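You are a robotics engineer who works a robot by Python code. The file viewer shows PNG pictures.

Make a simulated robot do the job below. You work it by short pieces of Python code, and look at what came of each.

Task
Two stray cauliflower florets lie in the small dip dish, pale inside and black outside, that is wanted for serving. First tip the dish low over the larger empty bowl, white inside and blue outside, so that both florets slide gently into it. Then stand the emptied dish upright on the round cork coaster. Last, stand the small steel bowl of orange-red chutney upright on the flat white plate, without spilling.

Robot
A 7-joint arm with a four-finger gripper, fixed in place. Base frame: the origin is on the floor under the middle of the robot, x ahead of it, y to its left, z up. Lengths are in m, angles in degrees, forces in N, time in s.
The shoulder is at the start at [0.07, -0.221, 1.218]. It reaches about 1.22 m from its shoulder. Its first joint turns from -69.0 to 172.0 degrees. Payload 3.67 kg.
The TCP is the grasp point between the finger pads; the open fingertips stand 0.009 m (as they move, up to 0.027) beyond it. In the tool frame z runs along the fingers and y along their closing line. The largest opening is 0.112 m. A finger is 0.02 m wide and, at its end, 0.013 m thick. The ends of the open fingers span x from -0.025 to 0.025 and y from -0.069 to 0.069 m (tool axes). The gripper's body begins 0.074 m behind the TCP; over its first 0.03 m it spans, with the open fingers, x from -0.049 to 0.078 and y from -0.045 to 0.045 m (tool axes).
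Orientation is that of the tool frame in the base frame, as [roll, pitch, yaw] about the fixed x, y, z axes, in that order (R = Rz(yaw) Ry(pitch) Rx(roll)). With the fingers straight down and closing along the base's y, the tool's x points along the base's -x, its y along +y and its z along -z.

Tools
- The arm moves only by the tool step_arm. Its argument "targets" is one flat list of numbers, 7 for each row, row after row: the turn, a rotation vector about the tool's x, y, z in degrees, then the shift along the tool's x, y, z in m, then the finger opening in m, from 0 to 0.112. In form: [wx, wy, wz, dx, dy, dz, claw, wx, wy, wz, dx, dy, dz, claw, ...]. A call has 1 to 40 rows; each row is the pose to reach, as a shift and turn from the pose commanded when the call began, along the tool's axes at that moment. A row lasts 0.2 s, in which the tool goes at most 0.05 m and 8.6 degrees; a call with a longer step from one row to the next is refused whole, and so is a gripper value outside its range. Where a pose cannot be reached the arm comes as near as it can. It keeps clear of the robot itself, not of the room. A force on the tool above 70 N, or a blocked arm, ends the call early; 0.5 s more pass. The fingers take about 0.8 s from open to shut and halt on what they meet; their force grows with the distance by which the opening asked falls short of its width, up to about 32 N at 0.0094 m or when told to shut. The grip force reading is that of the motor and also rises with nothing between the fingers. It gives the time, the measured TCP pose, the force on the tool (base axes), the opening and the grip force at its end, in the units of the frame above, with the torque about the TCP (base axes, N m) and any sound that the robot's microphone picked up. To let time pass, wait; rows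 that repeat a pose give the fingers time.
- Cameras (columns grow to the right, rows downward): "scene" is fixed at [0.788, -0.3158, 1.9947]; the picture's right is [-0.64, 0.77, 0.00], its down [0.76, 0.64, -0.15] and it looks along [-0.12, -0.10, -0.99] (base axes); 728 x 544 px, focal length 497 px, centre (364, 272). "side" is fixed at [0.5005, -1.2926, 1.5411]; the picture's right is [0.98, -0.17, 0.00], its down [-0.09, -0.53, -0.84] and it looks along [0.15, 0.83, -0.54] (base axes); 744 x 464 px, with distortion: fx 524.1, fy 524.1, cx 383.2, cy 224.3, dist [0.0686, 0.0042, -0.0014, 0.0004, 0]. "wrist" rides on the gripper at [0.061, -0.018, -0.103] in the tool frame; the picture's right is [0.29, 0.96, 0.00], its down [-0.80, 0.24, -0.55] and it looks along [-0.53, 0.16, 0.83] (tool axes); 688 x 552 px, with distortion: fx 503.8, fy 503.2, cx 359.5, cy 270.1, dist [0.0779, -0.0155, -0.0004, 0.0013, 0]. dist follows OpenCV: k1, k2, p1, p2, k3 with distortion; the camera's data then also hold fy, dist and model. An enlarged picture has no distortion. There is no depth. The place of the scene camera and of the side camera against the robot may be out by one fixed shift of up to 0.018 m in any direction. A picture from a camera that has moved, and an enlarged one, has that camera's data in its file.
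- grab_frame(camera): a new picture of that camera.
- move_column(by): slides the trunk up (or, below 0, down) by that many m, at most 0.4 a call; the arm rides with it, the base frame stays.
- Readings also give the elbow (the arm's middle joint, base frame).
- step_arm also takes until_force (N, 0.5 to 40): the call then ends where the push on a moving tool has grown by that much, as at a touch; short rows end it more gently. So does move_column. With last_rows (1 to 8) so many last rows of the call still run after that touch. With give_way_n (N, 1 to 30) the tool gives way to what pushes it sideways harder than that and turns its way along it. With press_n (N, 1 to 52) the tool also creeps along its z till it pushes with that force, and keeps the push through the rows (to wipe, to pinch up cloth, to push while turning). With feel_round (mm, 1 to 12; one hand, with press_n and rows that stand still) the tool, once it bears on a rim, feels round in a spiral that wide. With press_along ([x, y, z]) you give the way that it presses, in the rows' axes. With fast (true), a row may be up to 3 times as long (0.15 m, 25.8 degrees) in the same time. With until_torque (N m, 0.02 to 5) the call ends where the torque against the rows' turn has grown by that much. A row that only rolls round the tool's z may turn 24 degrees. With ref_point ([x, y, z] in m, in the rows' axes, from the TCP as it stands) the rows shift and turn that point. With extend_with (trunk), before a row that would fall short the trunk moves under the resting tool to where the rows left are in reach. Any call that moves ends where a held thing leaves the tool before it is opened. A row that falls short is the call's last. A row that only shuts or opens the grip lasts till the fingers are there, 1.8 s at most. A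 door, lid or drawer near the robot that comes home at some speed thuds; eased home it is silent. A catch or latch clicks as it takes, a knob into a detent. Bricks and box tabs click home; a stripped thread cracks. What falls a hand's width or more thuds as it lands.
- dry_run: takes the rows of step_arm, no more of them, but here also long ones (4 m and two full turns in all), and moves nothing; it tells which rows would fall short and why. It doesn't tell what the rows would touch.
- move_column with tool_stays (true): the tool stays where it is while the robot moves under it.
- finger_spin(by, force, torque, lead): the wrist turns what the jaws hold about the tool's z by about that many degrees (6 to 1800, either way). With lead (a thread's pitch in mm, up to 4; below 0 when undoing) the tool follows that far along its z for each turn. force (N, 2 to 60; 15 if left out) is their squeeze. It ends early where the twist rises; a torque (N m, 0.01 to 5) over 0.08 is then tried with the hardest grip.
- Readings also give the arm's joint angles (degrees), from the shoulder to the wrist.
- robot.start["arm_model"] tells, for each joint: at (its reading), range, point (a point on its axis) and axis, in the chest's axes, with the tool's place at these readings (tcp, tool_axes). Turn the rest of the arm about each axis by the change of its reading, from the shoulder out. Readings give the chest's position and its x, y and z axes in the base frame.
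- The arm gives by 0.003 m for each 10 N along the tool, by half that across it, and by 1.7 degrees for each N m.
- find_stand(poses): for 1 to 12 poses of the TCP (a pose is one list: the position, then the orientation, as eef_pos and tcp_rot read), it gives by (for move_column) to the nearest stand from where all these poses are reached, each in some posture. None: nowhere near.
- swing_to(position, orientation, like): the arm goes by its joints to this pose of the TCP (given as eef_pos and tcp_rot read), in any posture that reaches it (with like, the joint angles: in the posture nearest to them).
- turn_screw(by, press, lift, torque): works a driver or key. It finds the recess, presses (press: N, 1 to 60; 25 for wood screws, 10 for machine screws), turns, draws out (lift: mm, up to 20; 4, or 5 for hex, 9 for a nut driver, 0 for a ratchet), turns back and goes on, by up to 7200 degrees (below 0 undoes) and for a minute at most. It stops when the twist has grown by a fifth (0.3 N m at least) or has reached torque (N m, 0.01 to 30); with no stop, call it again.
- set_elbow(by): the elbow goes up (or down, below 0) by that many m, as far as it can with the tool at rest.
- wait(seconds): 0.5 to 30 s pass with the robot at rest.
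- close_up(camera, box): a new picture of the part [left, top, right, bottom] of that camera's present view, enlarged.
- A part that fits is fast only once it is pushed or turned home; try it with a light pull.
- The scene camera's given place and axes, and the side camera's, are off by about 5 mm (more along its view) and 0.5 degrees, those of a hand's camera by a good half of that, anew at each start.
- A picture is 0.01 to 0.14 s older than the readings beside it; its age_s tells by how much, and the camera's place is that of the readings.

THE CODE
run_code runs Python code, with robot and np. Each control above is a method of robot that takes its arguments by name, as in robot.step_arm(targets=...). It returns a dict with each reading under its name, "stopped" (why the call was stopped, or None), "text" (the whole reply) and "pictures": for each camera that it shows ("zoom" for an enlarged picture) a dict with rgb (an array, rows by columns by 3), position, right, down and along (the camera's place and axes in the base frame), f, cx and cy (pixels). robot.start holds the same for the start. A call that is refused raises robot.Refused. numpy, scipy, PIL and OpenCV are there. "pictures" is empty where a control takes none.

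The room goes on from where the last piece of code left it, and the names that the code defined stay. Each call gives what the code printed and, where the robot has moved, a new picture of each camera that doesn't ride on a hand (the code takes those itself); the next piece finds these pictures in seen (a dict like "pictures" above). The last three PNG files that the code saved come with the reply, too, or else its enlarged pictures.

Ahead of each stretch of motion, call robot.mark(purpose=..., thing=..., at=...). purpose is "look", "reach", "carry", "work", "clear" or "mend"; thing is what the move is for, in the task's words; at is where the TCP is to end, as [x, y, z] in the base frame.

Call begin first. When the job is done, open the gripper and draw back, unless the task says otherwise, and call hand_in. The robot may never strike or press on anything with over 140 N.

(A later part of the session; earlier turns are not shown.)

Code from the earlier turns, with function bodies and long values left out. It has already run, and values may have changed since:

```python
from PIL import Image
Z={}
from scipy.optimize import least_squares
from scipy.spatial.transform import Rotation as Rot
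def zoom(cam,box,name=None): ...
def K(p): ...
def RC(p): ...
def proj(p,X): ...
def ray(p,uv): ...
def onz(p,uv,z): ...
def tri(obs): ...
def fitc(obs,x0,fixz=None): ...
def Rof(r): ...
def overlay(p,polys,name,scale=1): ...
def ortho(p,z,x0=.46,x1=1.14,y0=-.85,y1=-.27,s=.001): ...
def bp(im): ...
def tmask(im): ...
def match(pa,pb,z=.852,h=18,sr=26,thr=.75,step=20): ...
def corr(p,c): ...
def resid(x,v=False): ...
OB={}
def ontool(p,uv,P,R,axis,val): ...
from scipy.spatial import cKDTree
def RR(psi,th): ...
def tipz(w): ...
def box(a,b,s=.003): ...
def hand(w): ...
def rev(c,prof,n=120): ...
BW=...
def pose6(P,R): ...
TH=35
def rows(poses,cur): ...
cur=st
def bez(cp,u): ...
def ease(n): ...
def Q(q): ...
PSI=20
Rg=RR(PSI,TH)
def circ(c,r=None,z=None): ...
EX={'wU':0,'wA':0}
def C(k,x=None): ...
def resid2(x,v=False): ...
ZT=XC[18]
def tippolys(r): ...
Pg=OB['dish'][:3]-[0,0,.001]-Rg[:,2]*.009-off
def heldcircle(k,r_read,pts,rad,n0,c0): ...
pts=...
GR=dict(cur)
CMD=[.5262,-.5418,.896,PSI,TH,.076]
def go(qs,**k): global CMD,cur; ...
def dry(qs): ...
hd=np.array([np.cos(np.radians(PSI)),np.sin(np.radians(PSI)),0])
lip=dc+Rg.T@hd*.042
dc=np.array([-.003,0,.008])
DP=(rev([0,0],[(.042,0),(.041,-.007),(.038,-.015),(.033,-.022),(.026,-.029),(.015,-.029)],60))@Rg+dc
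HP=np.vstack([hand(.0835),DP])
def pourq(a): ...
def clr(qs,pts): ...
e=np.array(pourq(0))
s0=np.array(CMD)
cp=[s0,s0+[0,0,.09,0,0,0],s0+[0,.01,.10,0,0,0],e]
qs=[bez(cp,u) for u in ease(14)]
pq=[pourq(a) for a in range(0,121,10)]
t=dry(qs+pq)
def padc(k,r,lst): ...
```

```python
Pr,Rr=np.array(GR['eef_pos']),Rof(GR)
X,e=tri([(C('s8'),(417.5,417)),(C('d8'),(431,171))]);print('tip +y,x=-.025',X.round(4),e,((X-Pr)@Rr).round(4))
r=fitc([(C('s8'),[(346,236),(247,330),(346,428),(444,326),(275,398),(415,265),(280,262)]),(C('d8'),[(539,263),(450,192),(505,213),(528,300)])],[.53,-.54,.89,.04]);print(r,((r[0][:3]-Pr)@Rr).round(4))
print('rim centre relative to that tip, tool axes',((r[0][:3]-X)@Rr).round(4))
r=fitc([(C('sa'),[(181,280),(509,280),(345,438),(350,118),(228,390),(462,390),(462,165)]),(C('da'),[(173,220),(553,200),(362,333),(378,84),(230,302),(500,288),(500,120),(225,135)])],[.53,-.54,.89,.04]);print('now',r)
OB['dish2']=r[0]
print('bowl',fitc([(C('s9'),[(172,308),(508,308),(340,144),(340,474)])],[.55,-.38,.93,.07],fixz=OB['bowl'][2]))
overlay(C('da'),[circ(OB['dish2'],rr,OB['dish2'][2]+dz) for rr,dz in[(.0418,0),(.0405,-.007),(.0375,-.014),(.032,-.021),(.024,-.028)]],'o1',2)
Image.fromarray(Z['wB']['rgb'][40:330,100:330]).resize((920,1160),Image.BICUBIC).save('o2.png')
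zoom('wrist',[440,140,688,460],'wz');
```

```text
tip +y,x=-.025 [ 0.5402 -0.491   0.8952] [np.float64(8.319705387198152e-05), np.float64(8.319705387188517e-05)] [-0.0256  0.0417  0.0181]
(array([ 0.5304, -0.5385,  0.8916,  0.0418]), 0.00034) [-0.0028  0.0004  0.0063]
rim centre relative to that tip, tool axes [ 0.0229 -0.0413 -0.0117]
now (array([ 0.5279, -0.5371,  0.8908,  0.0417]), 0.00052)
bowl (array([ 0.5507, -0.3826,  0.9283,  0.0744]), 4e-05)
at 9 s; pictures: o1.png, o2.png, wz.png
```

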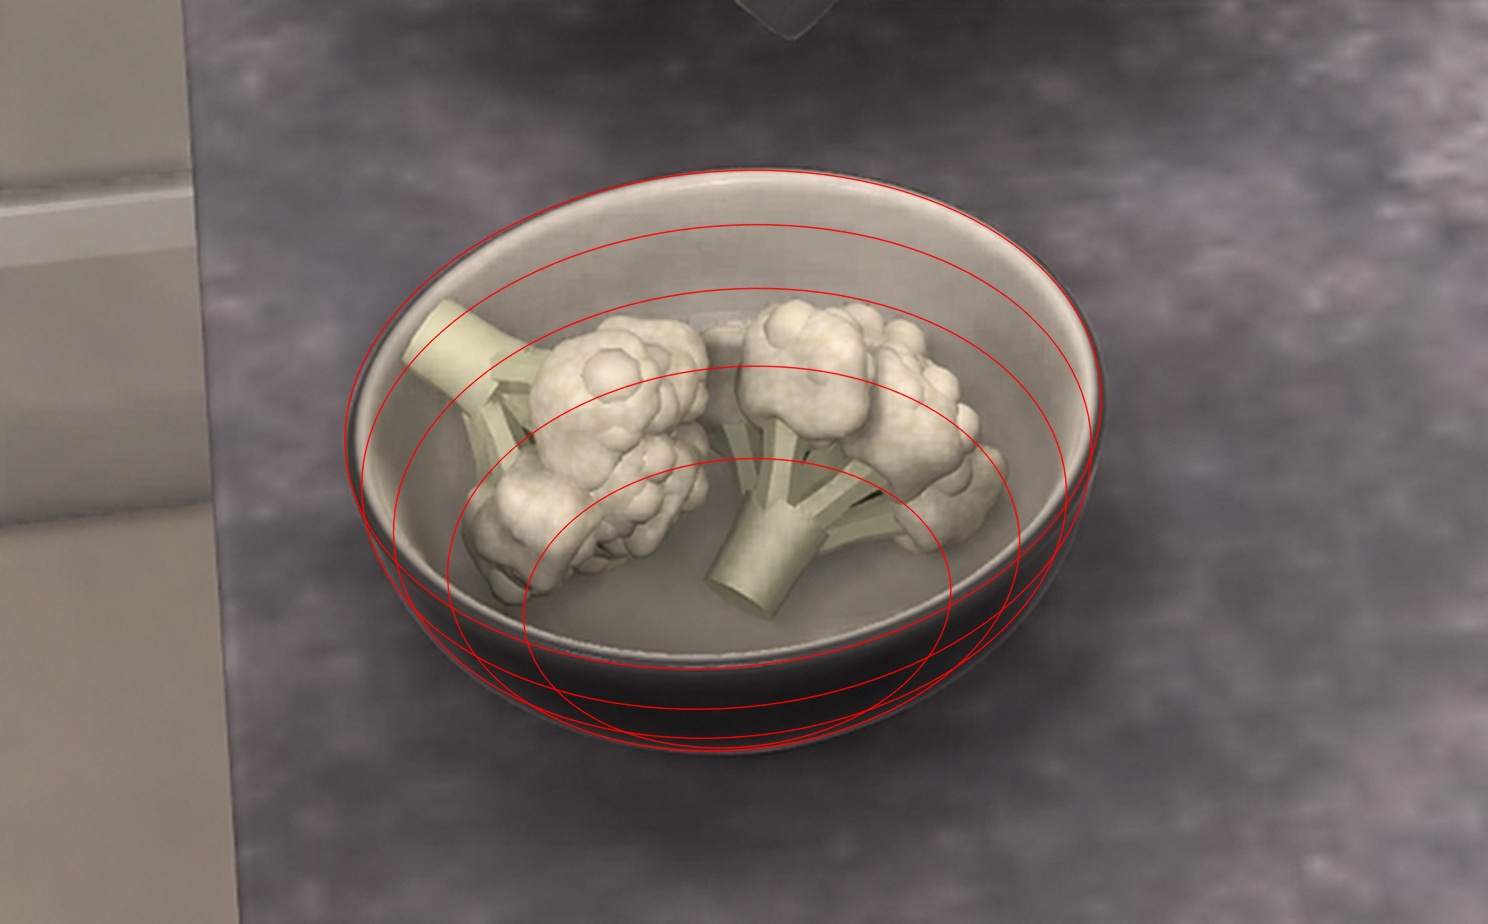

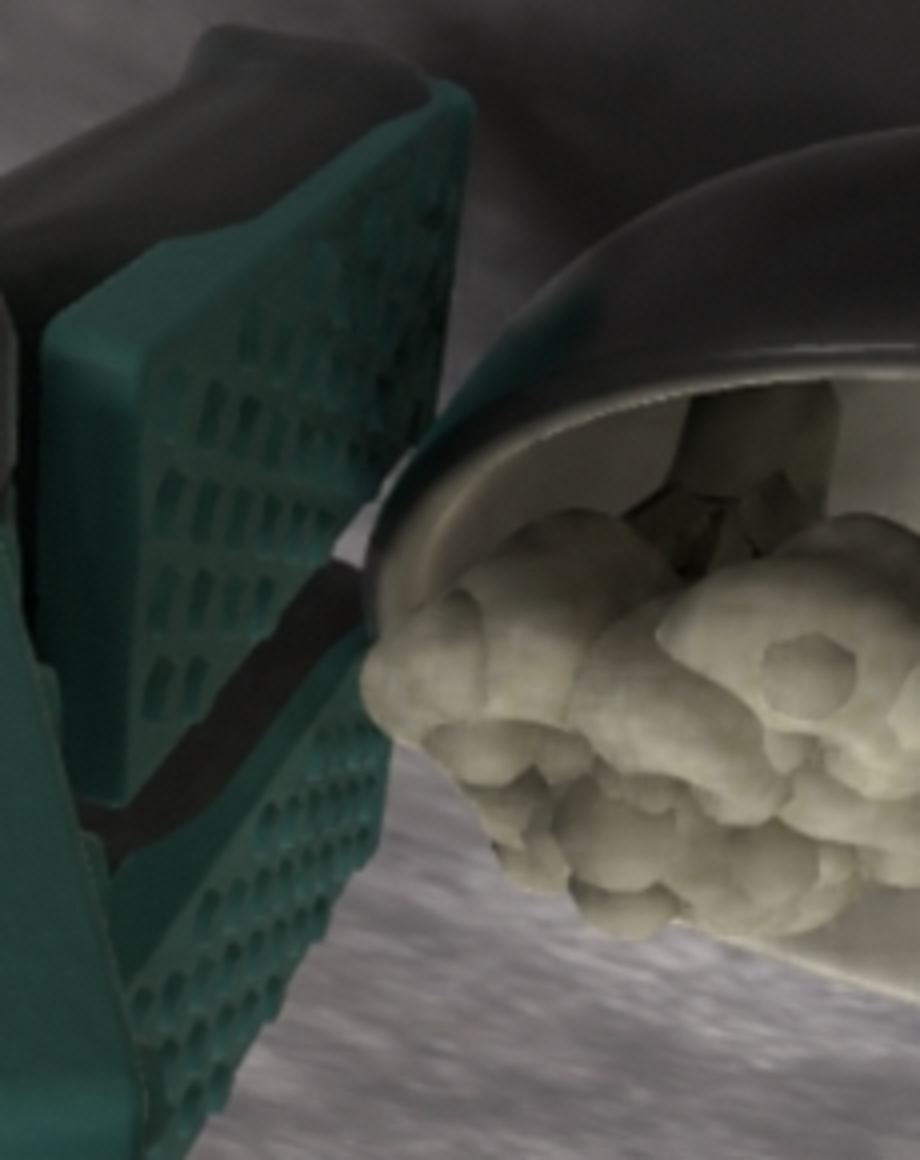

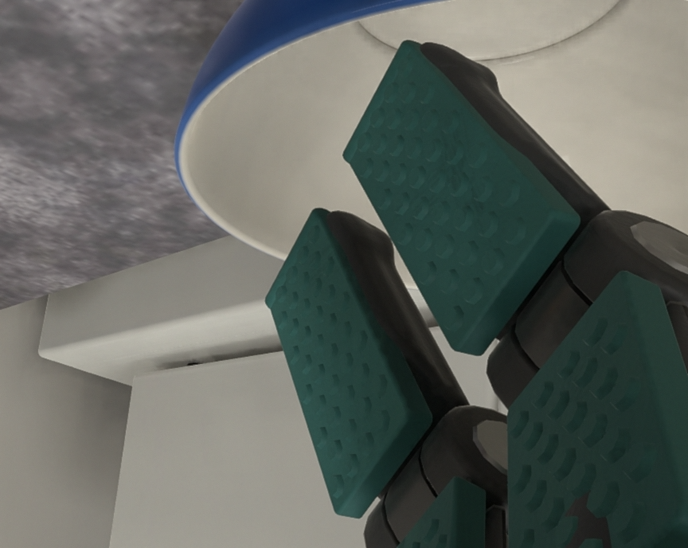

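```python
def setup(psi,th,xc=.014,clear=.004):
    global PSI,TH,Rg,Pg,dc,DP,HP,hd,lip
    PSI,TH=psi,th;Rg=RR(psi,th);s,c=np.sin(np.radians(th)),np.cos(np.radians(th))
    dz=(OB['dish2'][2]-ZT-clear-(.025-xc)*s)/c
    dc=np.array([xc,0,.0195-dz]);Pg=OB['dish2'][:3]-Rg@dc
    DP=(rev([0,0],[(.042,0),(.041,-.007),(.038,-.015),(.033,-.022),(.026,-.029),(.015,-.029)],60))@Rg+dc
    HP=np.vstack([hand(.0835),DP]);hd=np.array([np.cos(np.radians(PSI)),np.sin(np.radians(PSI)),0]);lip=dc+Rg.T@hd*.042
for psi,th in[(30,42)]:
    setup(psi,th);print(psi,th,dc,Pg)
    for back in(0,.008,.016):
      print('back',back)
      for a in(0,20,40,60,70,80,90,100,110):
        R=RR(PSI,TH-a);c=OB['bowl'][:3]-hd*back-R@dc
        for z in np.arange(.98,.9,-.002):
            c[2]=z
            if BW.query(c+HP@R.T,distance_upper_bound=.009)[0].min()<.009: break
        c[2]=z+.002;L=c+R@lip
        print(a,round(c[2],3),'lip fwd',round((L-OB['bowl'][:3])@hd,3),'lip over floor',round(L[2]-.871,3))
    qs=[list(Pg)+[psi,th,.1],list(Pg+[0,0,.08])+[psi,th,.1]]
    for a in range(0,121,15):
        c=OB['bowl'][:3]-RR(psi,th-a)@dc;c[2]=.97-.02*min(a,60)/60;qs.append(list(c)+[psi,th-a,.1])
    print(dry(qs))
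```

```text
30 42 [ 0.014       0.         -0.00365711] [ 0.53902939 -0.53067444  0.89745007]
back 0
0 0.946 lip fwd 0.042 lip over floor 0.068
20 0.948 lip fwd 0.039 lip over floor 0.061
40 0.956 lip fwd 0.032 lip over floor 0.061
60 0.956 lip fwd 0.021 lip over floor 0.056
70 0.952 lip fwd 0.014 lip over floor 0.051
80 0.948 lip fwd 0.007 lip over floor 0.047
90 0.946 lip fwd 0.0 lip over floor 0.046
100 0.95 lip fwd -0.007 lip over floor 0.051
110 0.954 lip fwd -0.014 lip over floor 0.058
back 0.008
0 0.946 lip fwd 0.034 lip over floor 0.068
20 0.944 lip fwd 0.031 lip over floor 0.057
40 0.95 lip fwd 0.024 lip over floor 0.055
60 0.948 lip fwd 0.013 lip over floor 0.048
70 0.946 lip fwd 0.006 lip over floor 0.045
80 0.946 lip fwd -0.001 lip over floor 0.045
90 0.946 lip fwd -0.008 lip over floor 0.046
100 0.95 lip fwd -0.015 lip over floor 0.051
110 0.954 lip fwd -0.022 lip over floor 0.058
back 0.016
0 0.946 lip fwd 0.026 lip over floor 0.068
20 0.946 lip fwd 0.023 lip over floor 0.059
40 0.946 lip fwd 0.016 lip over floor 0.051
60 0.944 lip fwd 0.005 lip over floor 0.044
70 0.944 lip fwd -0.002 lip over floor 0.043
80 0.944 lip fwd -0.009 lip over floor 0.043
90 0.946 lip fwd -0.016 lip over floor 0.046
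100 0.95 lip fwd -0.023 lip over floor 0.051
110 0.954 lip fwd -0.03 lip over floor 0.058
every row is in reach
at 9 s; pictures: scene, side
```

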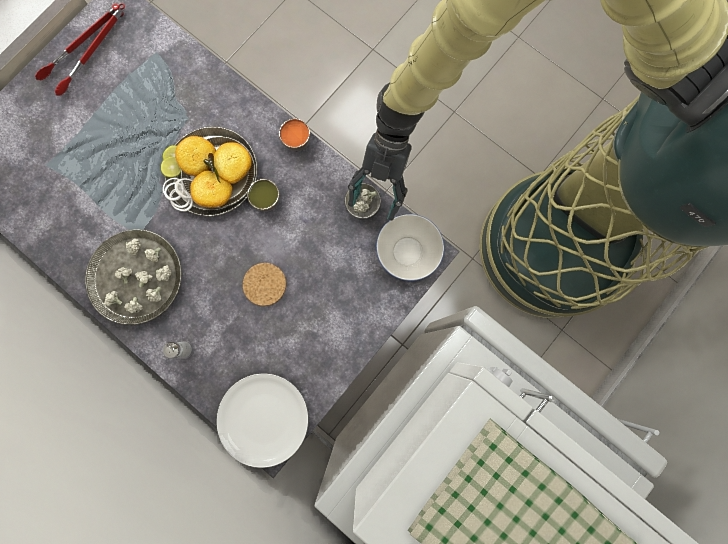

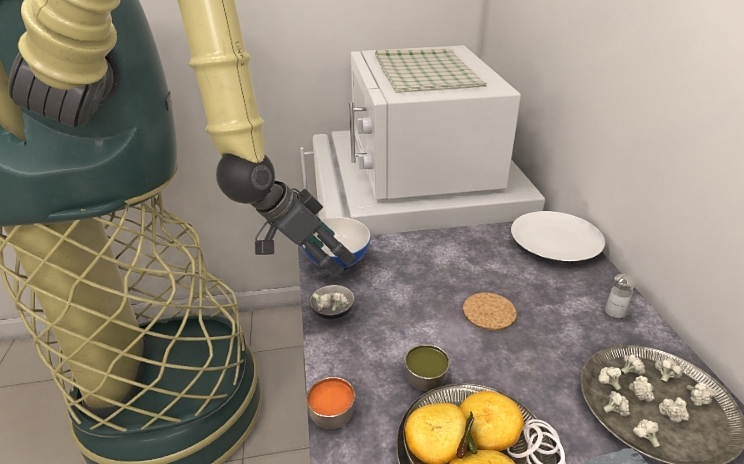

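```python
DT=cKDTree(rev(OB['dish2'],[(.042,.891),(.03,.895),(.02,.902),(.04,.883)]))
s0=np.array(CMD);e=np.array(list(Pg)+[PSI,TH,.104]);m=np.array(list(Pg-hd*.03+[0,0,.075])+[PSI,TH,.104]);m2=np.array(list(Pg-hd*.02+[0,0,.04])+[PSI,TH,.104])
qs=[bez([s0,m,m2,e],u) for u in ease(12)]
for i,q in enumerate(qs): q[5]=[.083,.090,.097,.104][min(i,3)]
cb=[clr([q],hand(q[5]))[0] for q in qs];cd=[round(float(DT.query(Q(q)[0]+hand(q[5])@Q(q)[1].T)[0].min()),3) for q in qs]
print(cb,cd)
if min(cb)>.011 and min(cd)>.006:
    robot.mark(purpose='mend',thing='small dip dish',at=[float(v) for v in Pg])
    go(qs)
    zoom('side',[275,255,385,340],'db');zoom('scene',[315,150,415,240],'sb')
    Z['wD']=robot.grab_frame(camera='wrist')['pictures']['wrist'];overlay(C('wD'),[circ(OB['dish2'])],'o1',2)
```

```text
[0.028, 0.031, 0.035, 0.039, 0.038, 0.033, 0.025, 0.016, 0.013, 0.013, 0.013, 0.012] [0.051, 0.05, 0.049, 0.048, 0.044, 0.035, 0.024, 0.014, 0.01, 0.01, 0.01, 0.01]
t: 11.7
eef_pos: [0.5378, -0.5314, 0.897]
tcp_rot: [-179.9, 41.8, -150.1]
wrist_force: [0.6, 0.7, 0.2]
ft_torque: [0.0, -0.01, 0.0]
width: 0.1046
grip_force: 0.1
joint angles: [140.7, 31.8, -37.2, 124.0, -85.2, 44.0, 11.1]
elbow: [0.3619, -0.5137, 1.534]
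joints allow a turn about the tool's z of: [160.0, -190.0]
trunk travel left (down, up): [-0.666, 0.174]
chest position: [0.0001, -0.0001, 1.2172]
chest axes: [[1.0, -0.0001, 0.0], [0.0001, 1.0, 0.0007], [0.0, -0.0007, 1.0]]
read-cmd [-0.0012 -0.0007 -0.0005]
at 12 s; pictures: scene, side, db.png, sb.png, o1.png
```

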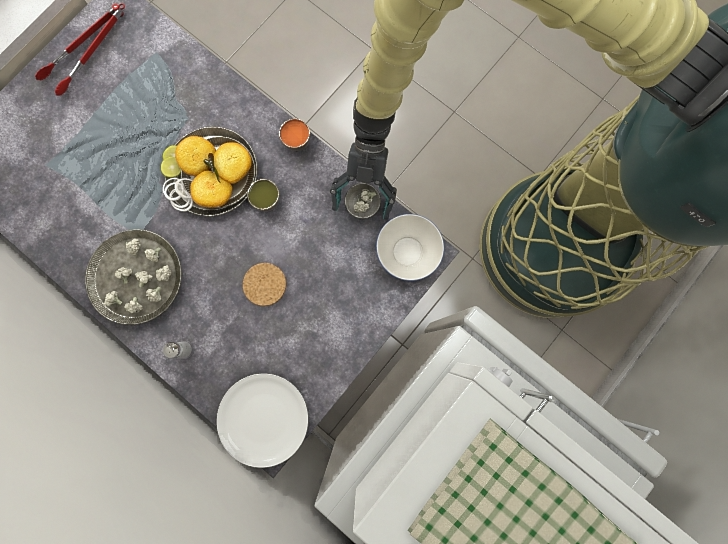

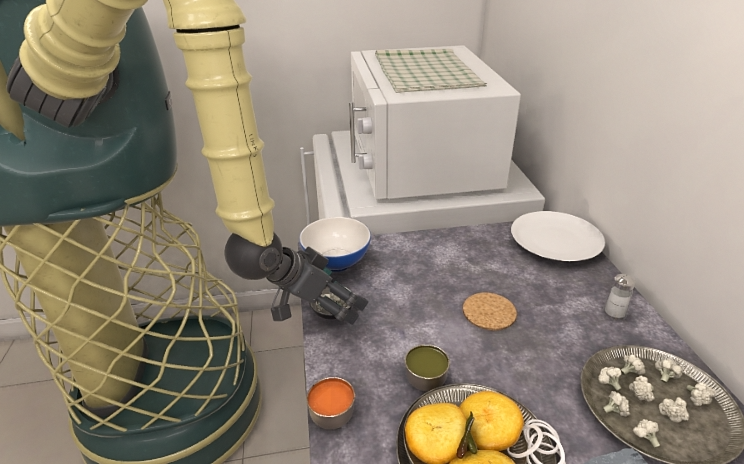

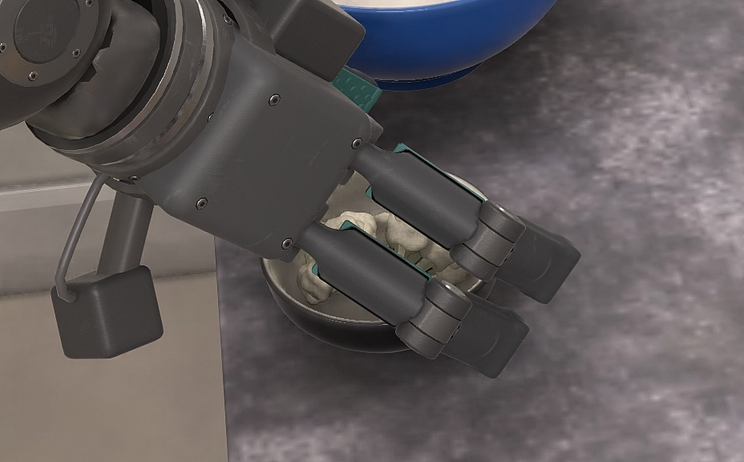

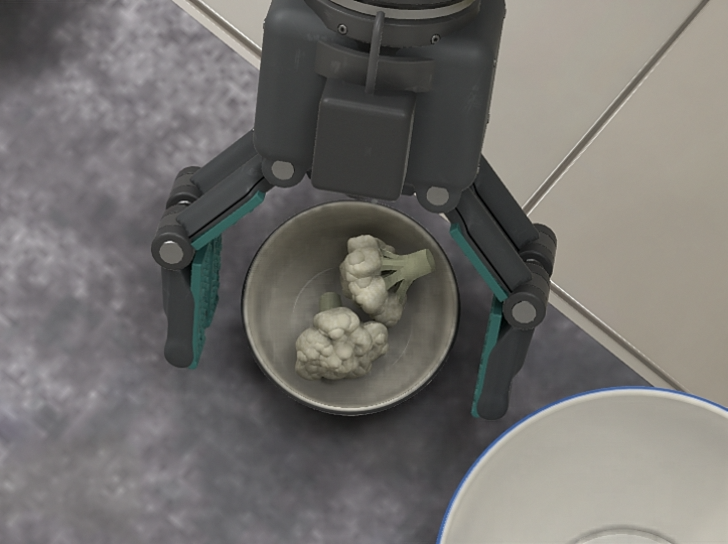

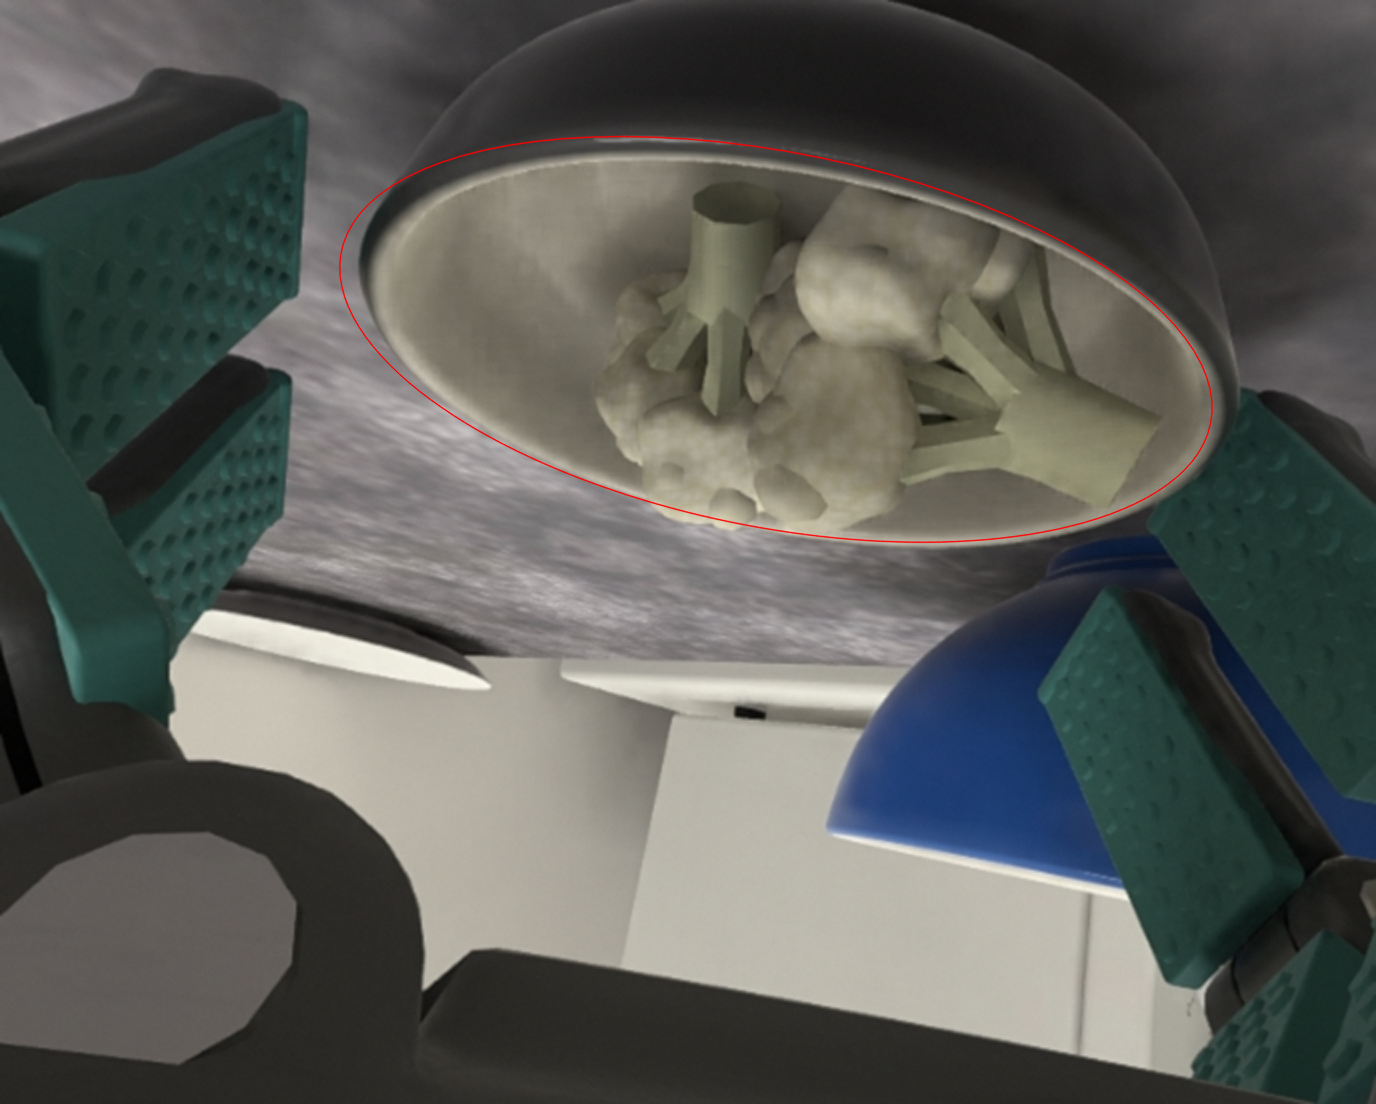

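```python
WG=.078
go([list(Pg)+[PSI,TH,w] for w in(.095,.087,WG)])
GR2=dict(cur)
Z['wE']=robot.grab_frame(camera='wrist')['pictures']['wrist']
robot.mark(purpose='carry',thing='small dip dish',at=[float(v) for v in Pg+[0,0,.015]])
go([list(Pg+np.array([0,0,.015])*u)+[PSI,TH,WG] for u in ease(5)])
Z['wF']=robot.grab_frame(camera='wrist')['pictures']['wrist']
Image.fromarray(np.hstack([Z['wE']['rgb'],Z['wF']['rgb']])).save('o1.png')
zoom('side',[275,255,385,340],'dc');zoom('scene',[315,150,415,240],'sc');
```

```text
t: 13.5
eef_pos: [0.5382, -0.5316, 0.8966]
tcp_rot: [-179.9, 41.8, -150.1]
wrist_force: [0.1, 0.6, 0.1]
mean force: [-0.07, -0.13, -0.07]
ft_torque: [0.0, -0.01, -0.01]
width: 0.0827
grip_force: 14.5
joint angles: [140.6, 31.9, -37.2, 123.9, -85.3, 44.0, 11.2]
elbow: [0.3619, -0.5137, 1.534]
joints allow a turn about the tool's z of: [160.0, -190.0]
trunk travel left (down, up): [-0.666, 0.174]
chest position: [0.0003, -0.0001, 1.2172]
chest axes: [[1.0, 0.0, -0.0003], [0.0, 1.0, 0.0007], [0.0003, -0.0007, 1.0]]
read-cmd [-0.0008 -0.0009 -0.0009]
t: 14.8
eef_pos: [0.5381, -0.5325, 0.911]
tcp_rot: [-179.9, 41.8, -150.1]
wrist_force: [0.8, 0.1, -0.6]
ft_torque: [0.05, -0.02, -0.01]
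width: 0.0827
grip_force: 14.4
joint angles: [142.2, 30.6, -38.3, 124.5, -86.7, 44.3, 13.1]
elbow: [0.3589, -0.5045, 1.5455]
joints allow a turn about the tool's z of: [160.0, -190.0]
trunk travel left (down, up): [-0.666, 0.174]
chest position: [0.0002, -0.0, 1.2172]
chest axes: [[1.0, 0.0, -0.0002], [0.0, 1.0, 0.0007], [0.0002, -0.0007, 1.0]]
read-cmd [-0.0009 -0.0018 -0.0015]
at 15 s; pictures: scene, side, o1.png, dc.png, sc.png
```

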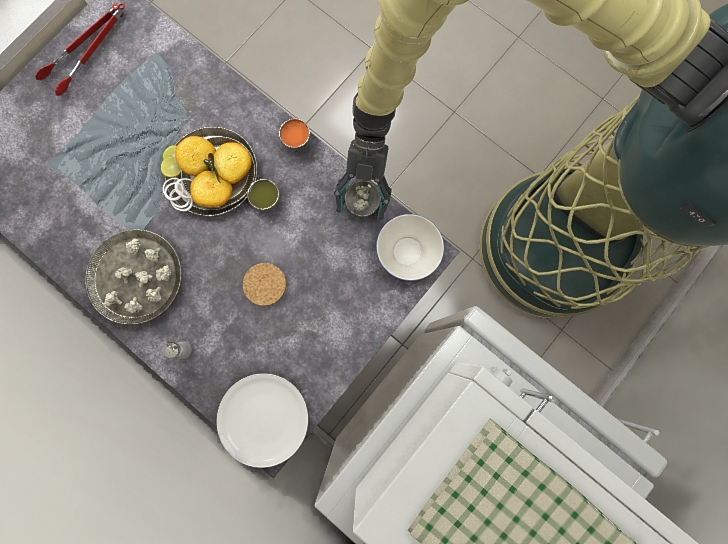

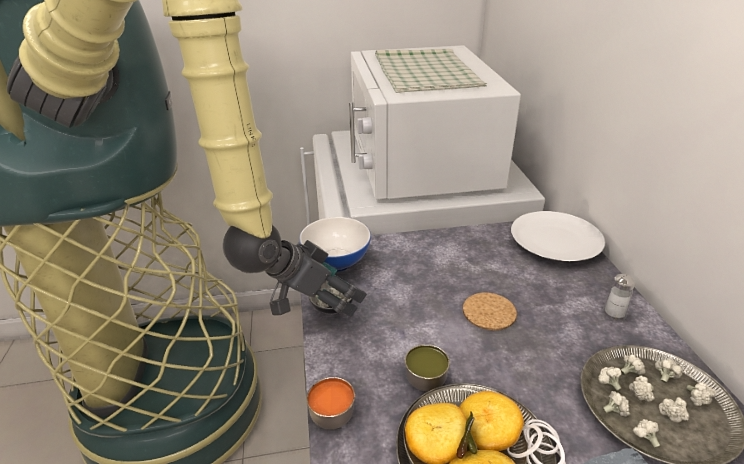

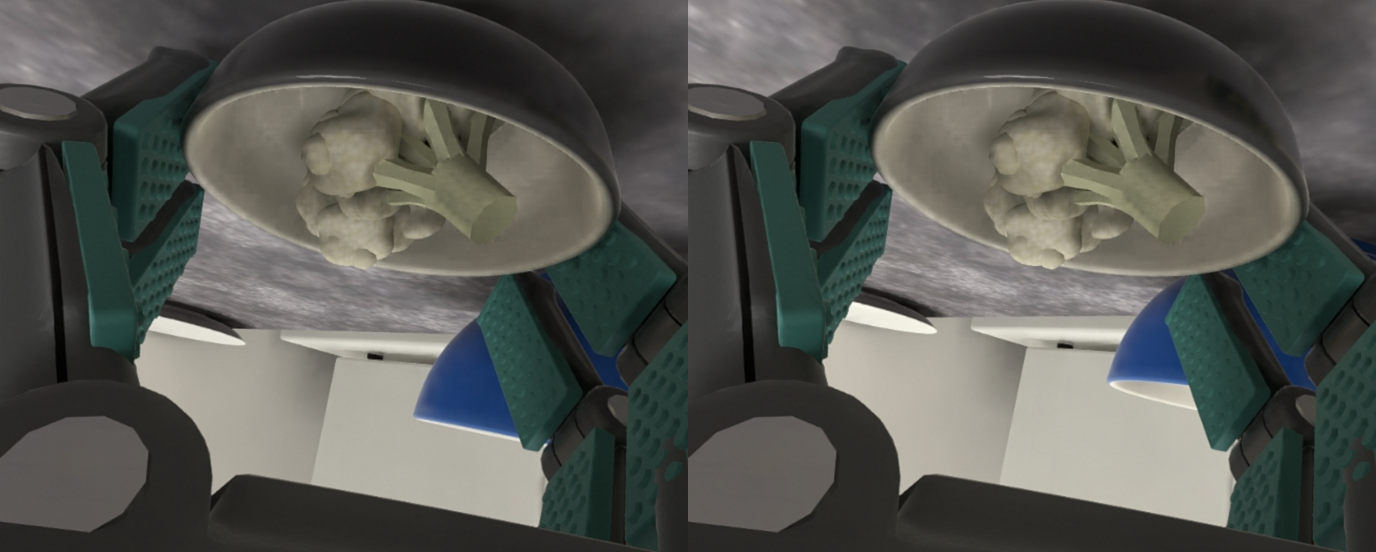

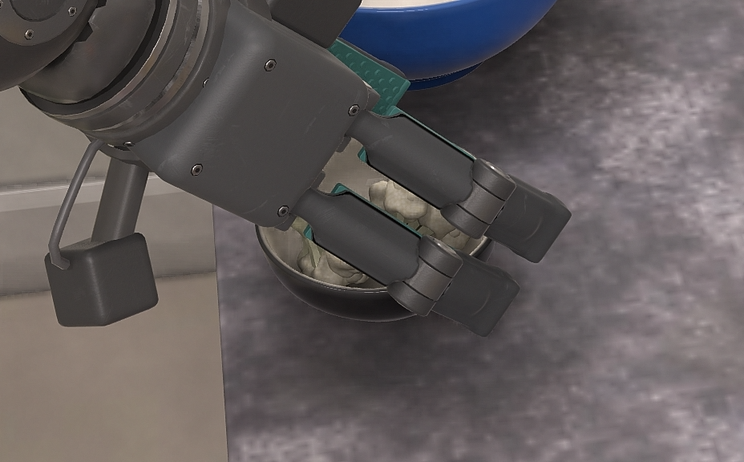

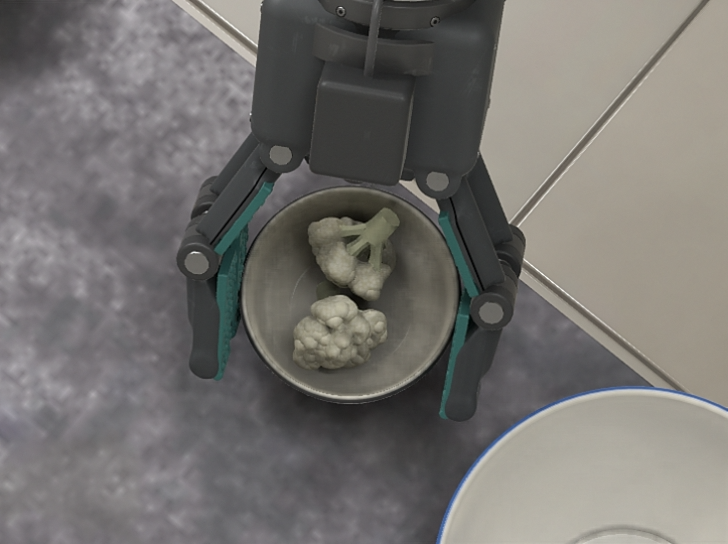

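```python
def Q(q): return (np.array(q[:3]),RR(q[3],q[4]),round(float(q[5]),4))
CMD[:3]=list(np.array(CMD[:3])+[-.001,-.001,-.0008])
def pourq(a):
    R=RR(PSI,TH-a);back=np.interp(a,[0,40,70,90,110],[.012,.014,.012,.006,.0])
    c=OB['bowl'][:3]-hd*back-R@dc
    c[2]=np.interp(a,[0,20,40,60,80,90,100,110,120],[.970,.959,.952,.948,.947,.948,.951,.955,.962])
    return list(c)+[PSI,TH-a,WG]
e=np.array(pourq(0));s0=np.array(CMD)
cp=[s0,s0+[-.005,-.003,.07,0,0,0],s0+[0,.01,.08,0,0,0],e]
qs=[bez(cp,u) for u in ease(15)]
print(clr(qs,HP));pq=[pourq(a) for a in range(0,121,10)];print(clr(pq,HP))
t=dry(qs+pq);print(t)
if min(clr(qs,HP))>.012 and t.startswith('every'):
    robot.mark(purpose='carry',thing='small dip dish',at=[float(v) for v in e[:3]])
    go(qs)
    Z['wG']=robot.grab_frame(camera='wrist')['pictures']['wrist'];Image.fromarray(np.hstack([Z['wF']['rgb'],Z['wG']['rgb']])).save('o1.png')
    zoom('side',[260,160,420,280],'d9');zoom('scene',[355,185,475,295],'s9');
```

```text
[0.016, 0.013, 0.013, 0.019, 0.025, 0.028, 0.027, 0.023, 0.021, 0.017, 0.015, 0.013, 0.014, 0.018, 0.021]
[0.021, 0.018, 0.016, 0.014, 0.013, 0.012, 0.011, 0.011, 0.01, 0.011, 0.011, 0.01, 0.013]
every row is in reach
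t: 18.3
eef_pos: [0.5516, -0.3813, 0.9683]
tcp_rot: [-179.9, 41.8, -150.1]
wrist_force: [0.3, 0.0, -0.7]
ft_torque: [0.01, -0.01, -0.02]
width: 0.0827
grip_force: 14.8
joint angles: [146.4, 17.9, -28.2, 137.6, -68.8, 41.7, 8.0]
elbow: [0.3655, -0.4001, 1.6086]
joints allow a turn about the tool's z of: [280.0, -200.0]
trunk travel left (down, up): [-0.666, 0.174]
chest position: [0.0003, 0.0003, 1.2169]
chest axes: [[1.0, -0.0001, -0.0002], [0.0001, 1.0, 0.0005], [0.0002, -0.0005, 1.0]]
read-cmd [ 0.0002  0.0006 -0.0017]
at 18 s; pictures: scene, side, o1.png, d9.png, s9.png
```

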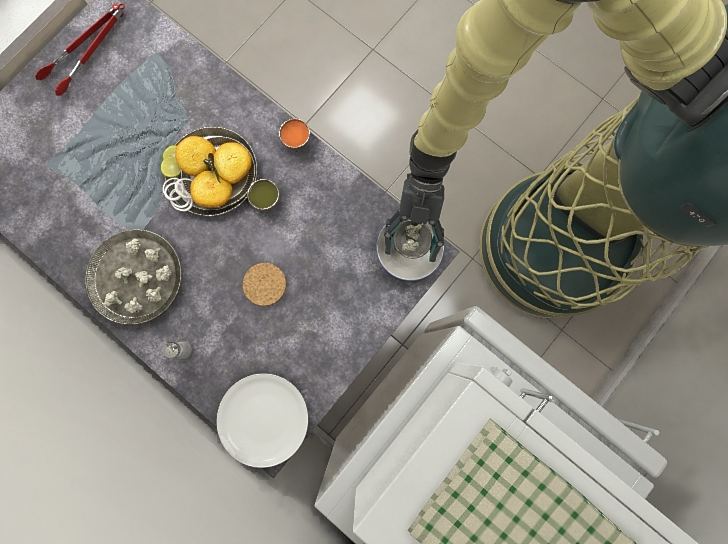

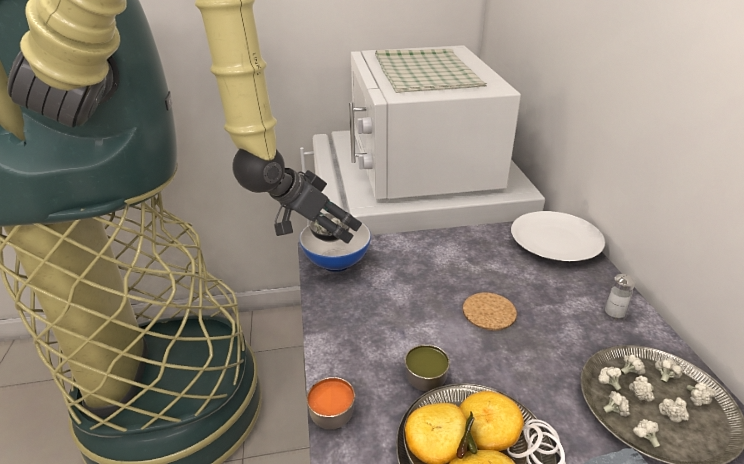

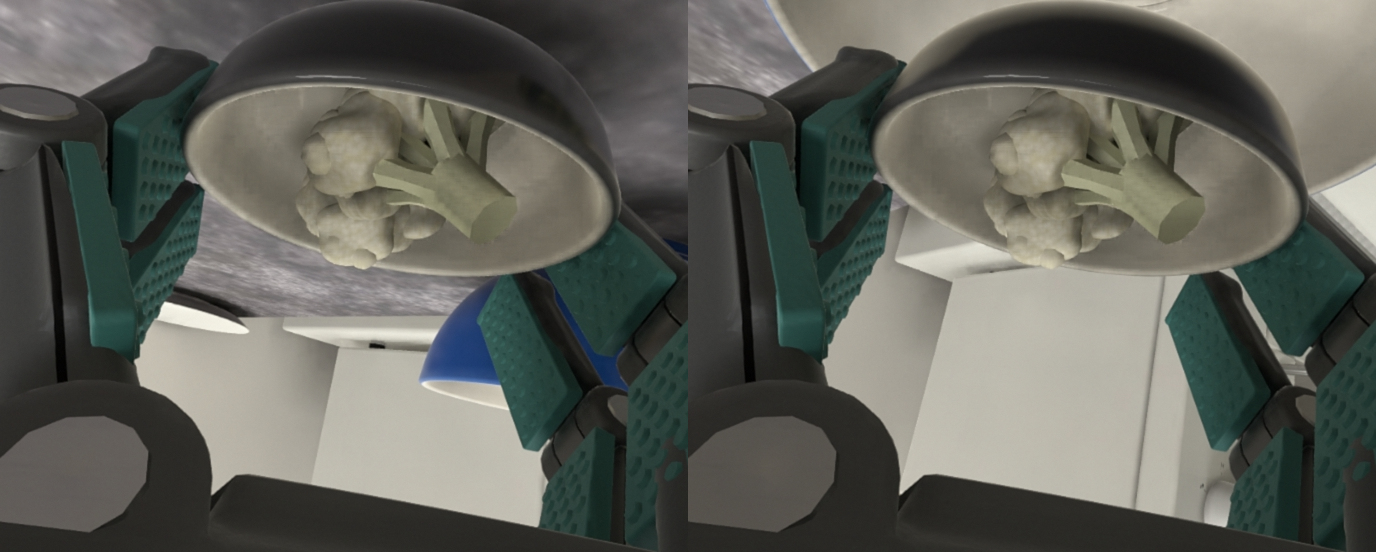

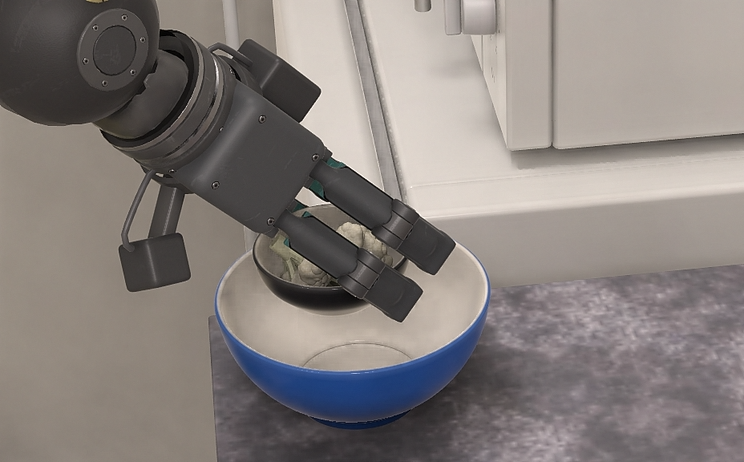

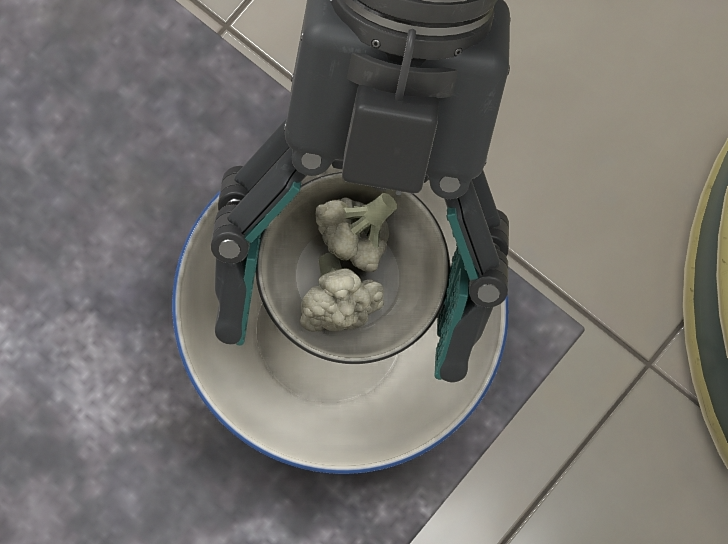

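```python
CMD[2]-=.0008
v=np.interp(np.arange(26),[0,3,9,14,22,25],[1.5,5,5,3.2,2.6,1]);aa=np.cumsum(v);aa*=90/aa[-1]
qs=[pourq(a) for a in aa]
robot.mark(purpose='work',thing='small dip dish, tipping the florets into the larger bowl',at=[float(v) for v in qs[-1][:3]])
go(qs)
Z['wH']=robot.grab_frame(camera='wrist')['pictures']['wrist'];Image.fromarray(np.hstack([Z['wG']['rgb'],Z['wH']['rgb']])).save('o1.png')
zoom('side',[260,160,420,280],'d9');zoom('scene',[355,185,475,295],'s9');
```

```text
t: 25.0
eef_pos: [0.5513, -0.3816, 0.9486]
tcp_rot: [179.8, -48.3, -150.0]
wrist_force: [0.1, -0.1, -0.6]
ft_torque: [0.01, -0.05, 0.01]
width: 0.0827
grip_force: 14.5
joint angles: [131.0, 14.8, 2.8, 109.0, -38.7, -72.2, -5.1]
elbow: [0.4708, -0.3531, 1.5227]
joints allow a turn about the tool's z of: [140.0, -190.0]
trunk travel left (down, up): [-0.666, 0.174]
chest position: [0.0003, 0.0004, 1.2167]
chest axes: [[1.0, 0.0, -0.0003], [0.0, 1.0, 0.0003], [0.0003, -0.0003, 1.0]]
read-cmd [0.     0.0004 0.0006]
at 25 s; pictures: scene, side, o1.png, d9.png, s9.png
```

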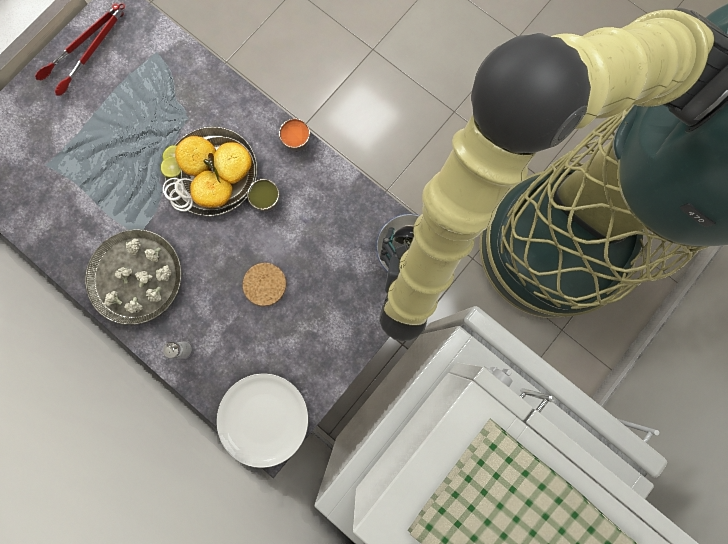

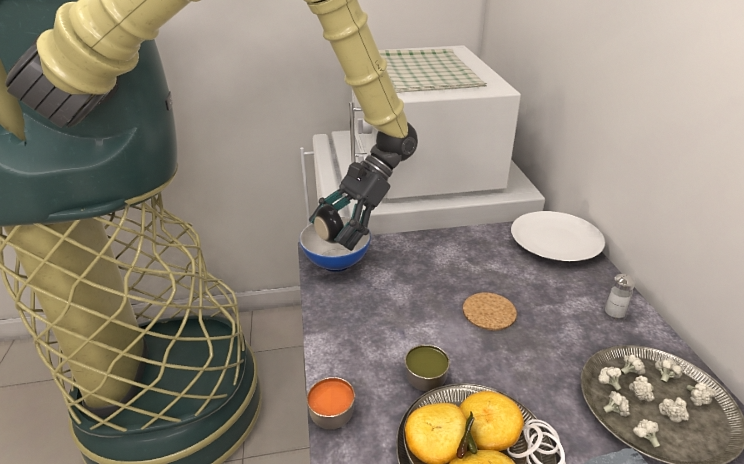

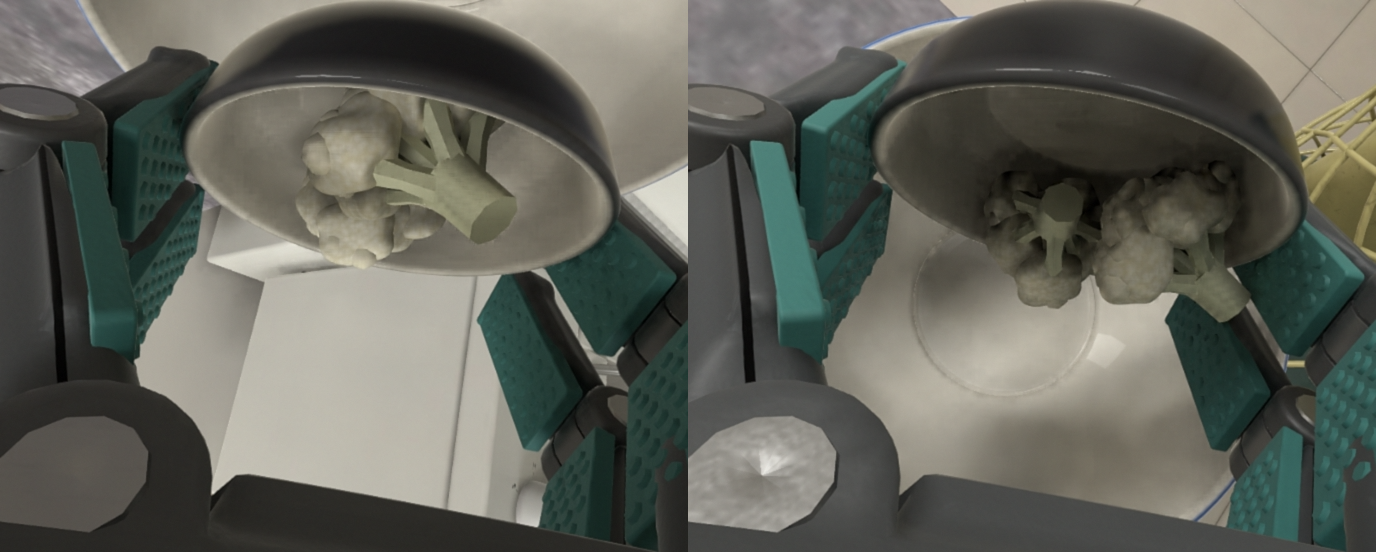

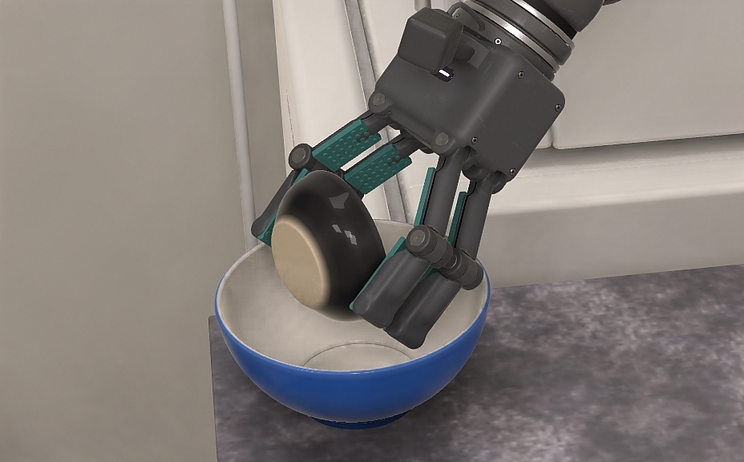

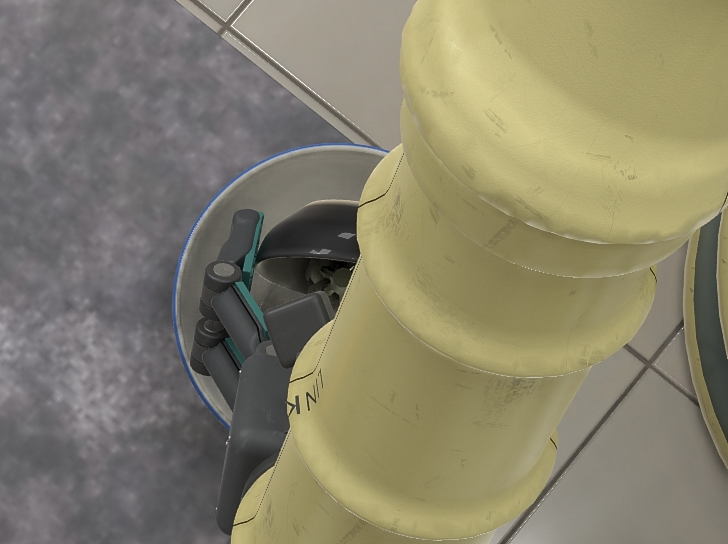

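```python
qs=[pourq(90+25*u) for u in ease(12)]
robot.mark(purpose='work',thing='small dip dish, tipping the florets into the larger bowl',at=[float(v) for v in qs[-1][:3]])
go(qs)
Z['wI']=robot.grab_frame(camera='wrist')['pictures']['wrist'];Image.fromarray(np.hstack([Z['wH']['rgb'],Z['wI']['rgb']])).save('o1.png')
zoom('side',[280,140,440,280],'d9');zoom('scene',[355,185,475,295],'s9');
```

```text
t: 27.7
eef_pos: [0.5518, -0.3799, 0.9592]
tcp_rot: [-179.5, -73.2, -150.7]
wrist_force: [-0.5, 0.4, -0.5]
ft_torque: [0.0, 0.0, -0.01]
width: 0.0827
grip_force: 14.3
joint angles: [121.6, 7.6, 0.9, 100.6, -35.6, -92.8, -8.1]
elbow: [0.526, -0.2898, 1.4547]
joints allow a turn about the tool's z of: [110.0, -180.0]
trunk travel left (down, up): [-0.666, 0.174]
chest position: [0.0003, 0.0004, 1.2169]
chest axes: [[1.0, 0.0, -0.0002], [0.0, 1.0, 0.0004], [0.0002, -0.0004, 1.0]]
read-cmd [0.0006 0.0021 0.0007]
at 28 s; pictures: scene, side, o1.png, d9.png, s9.png
```

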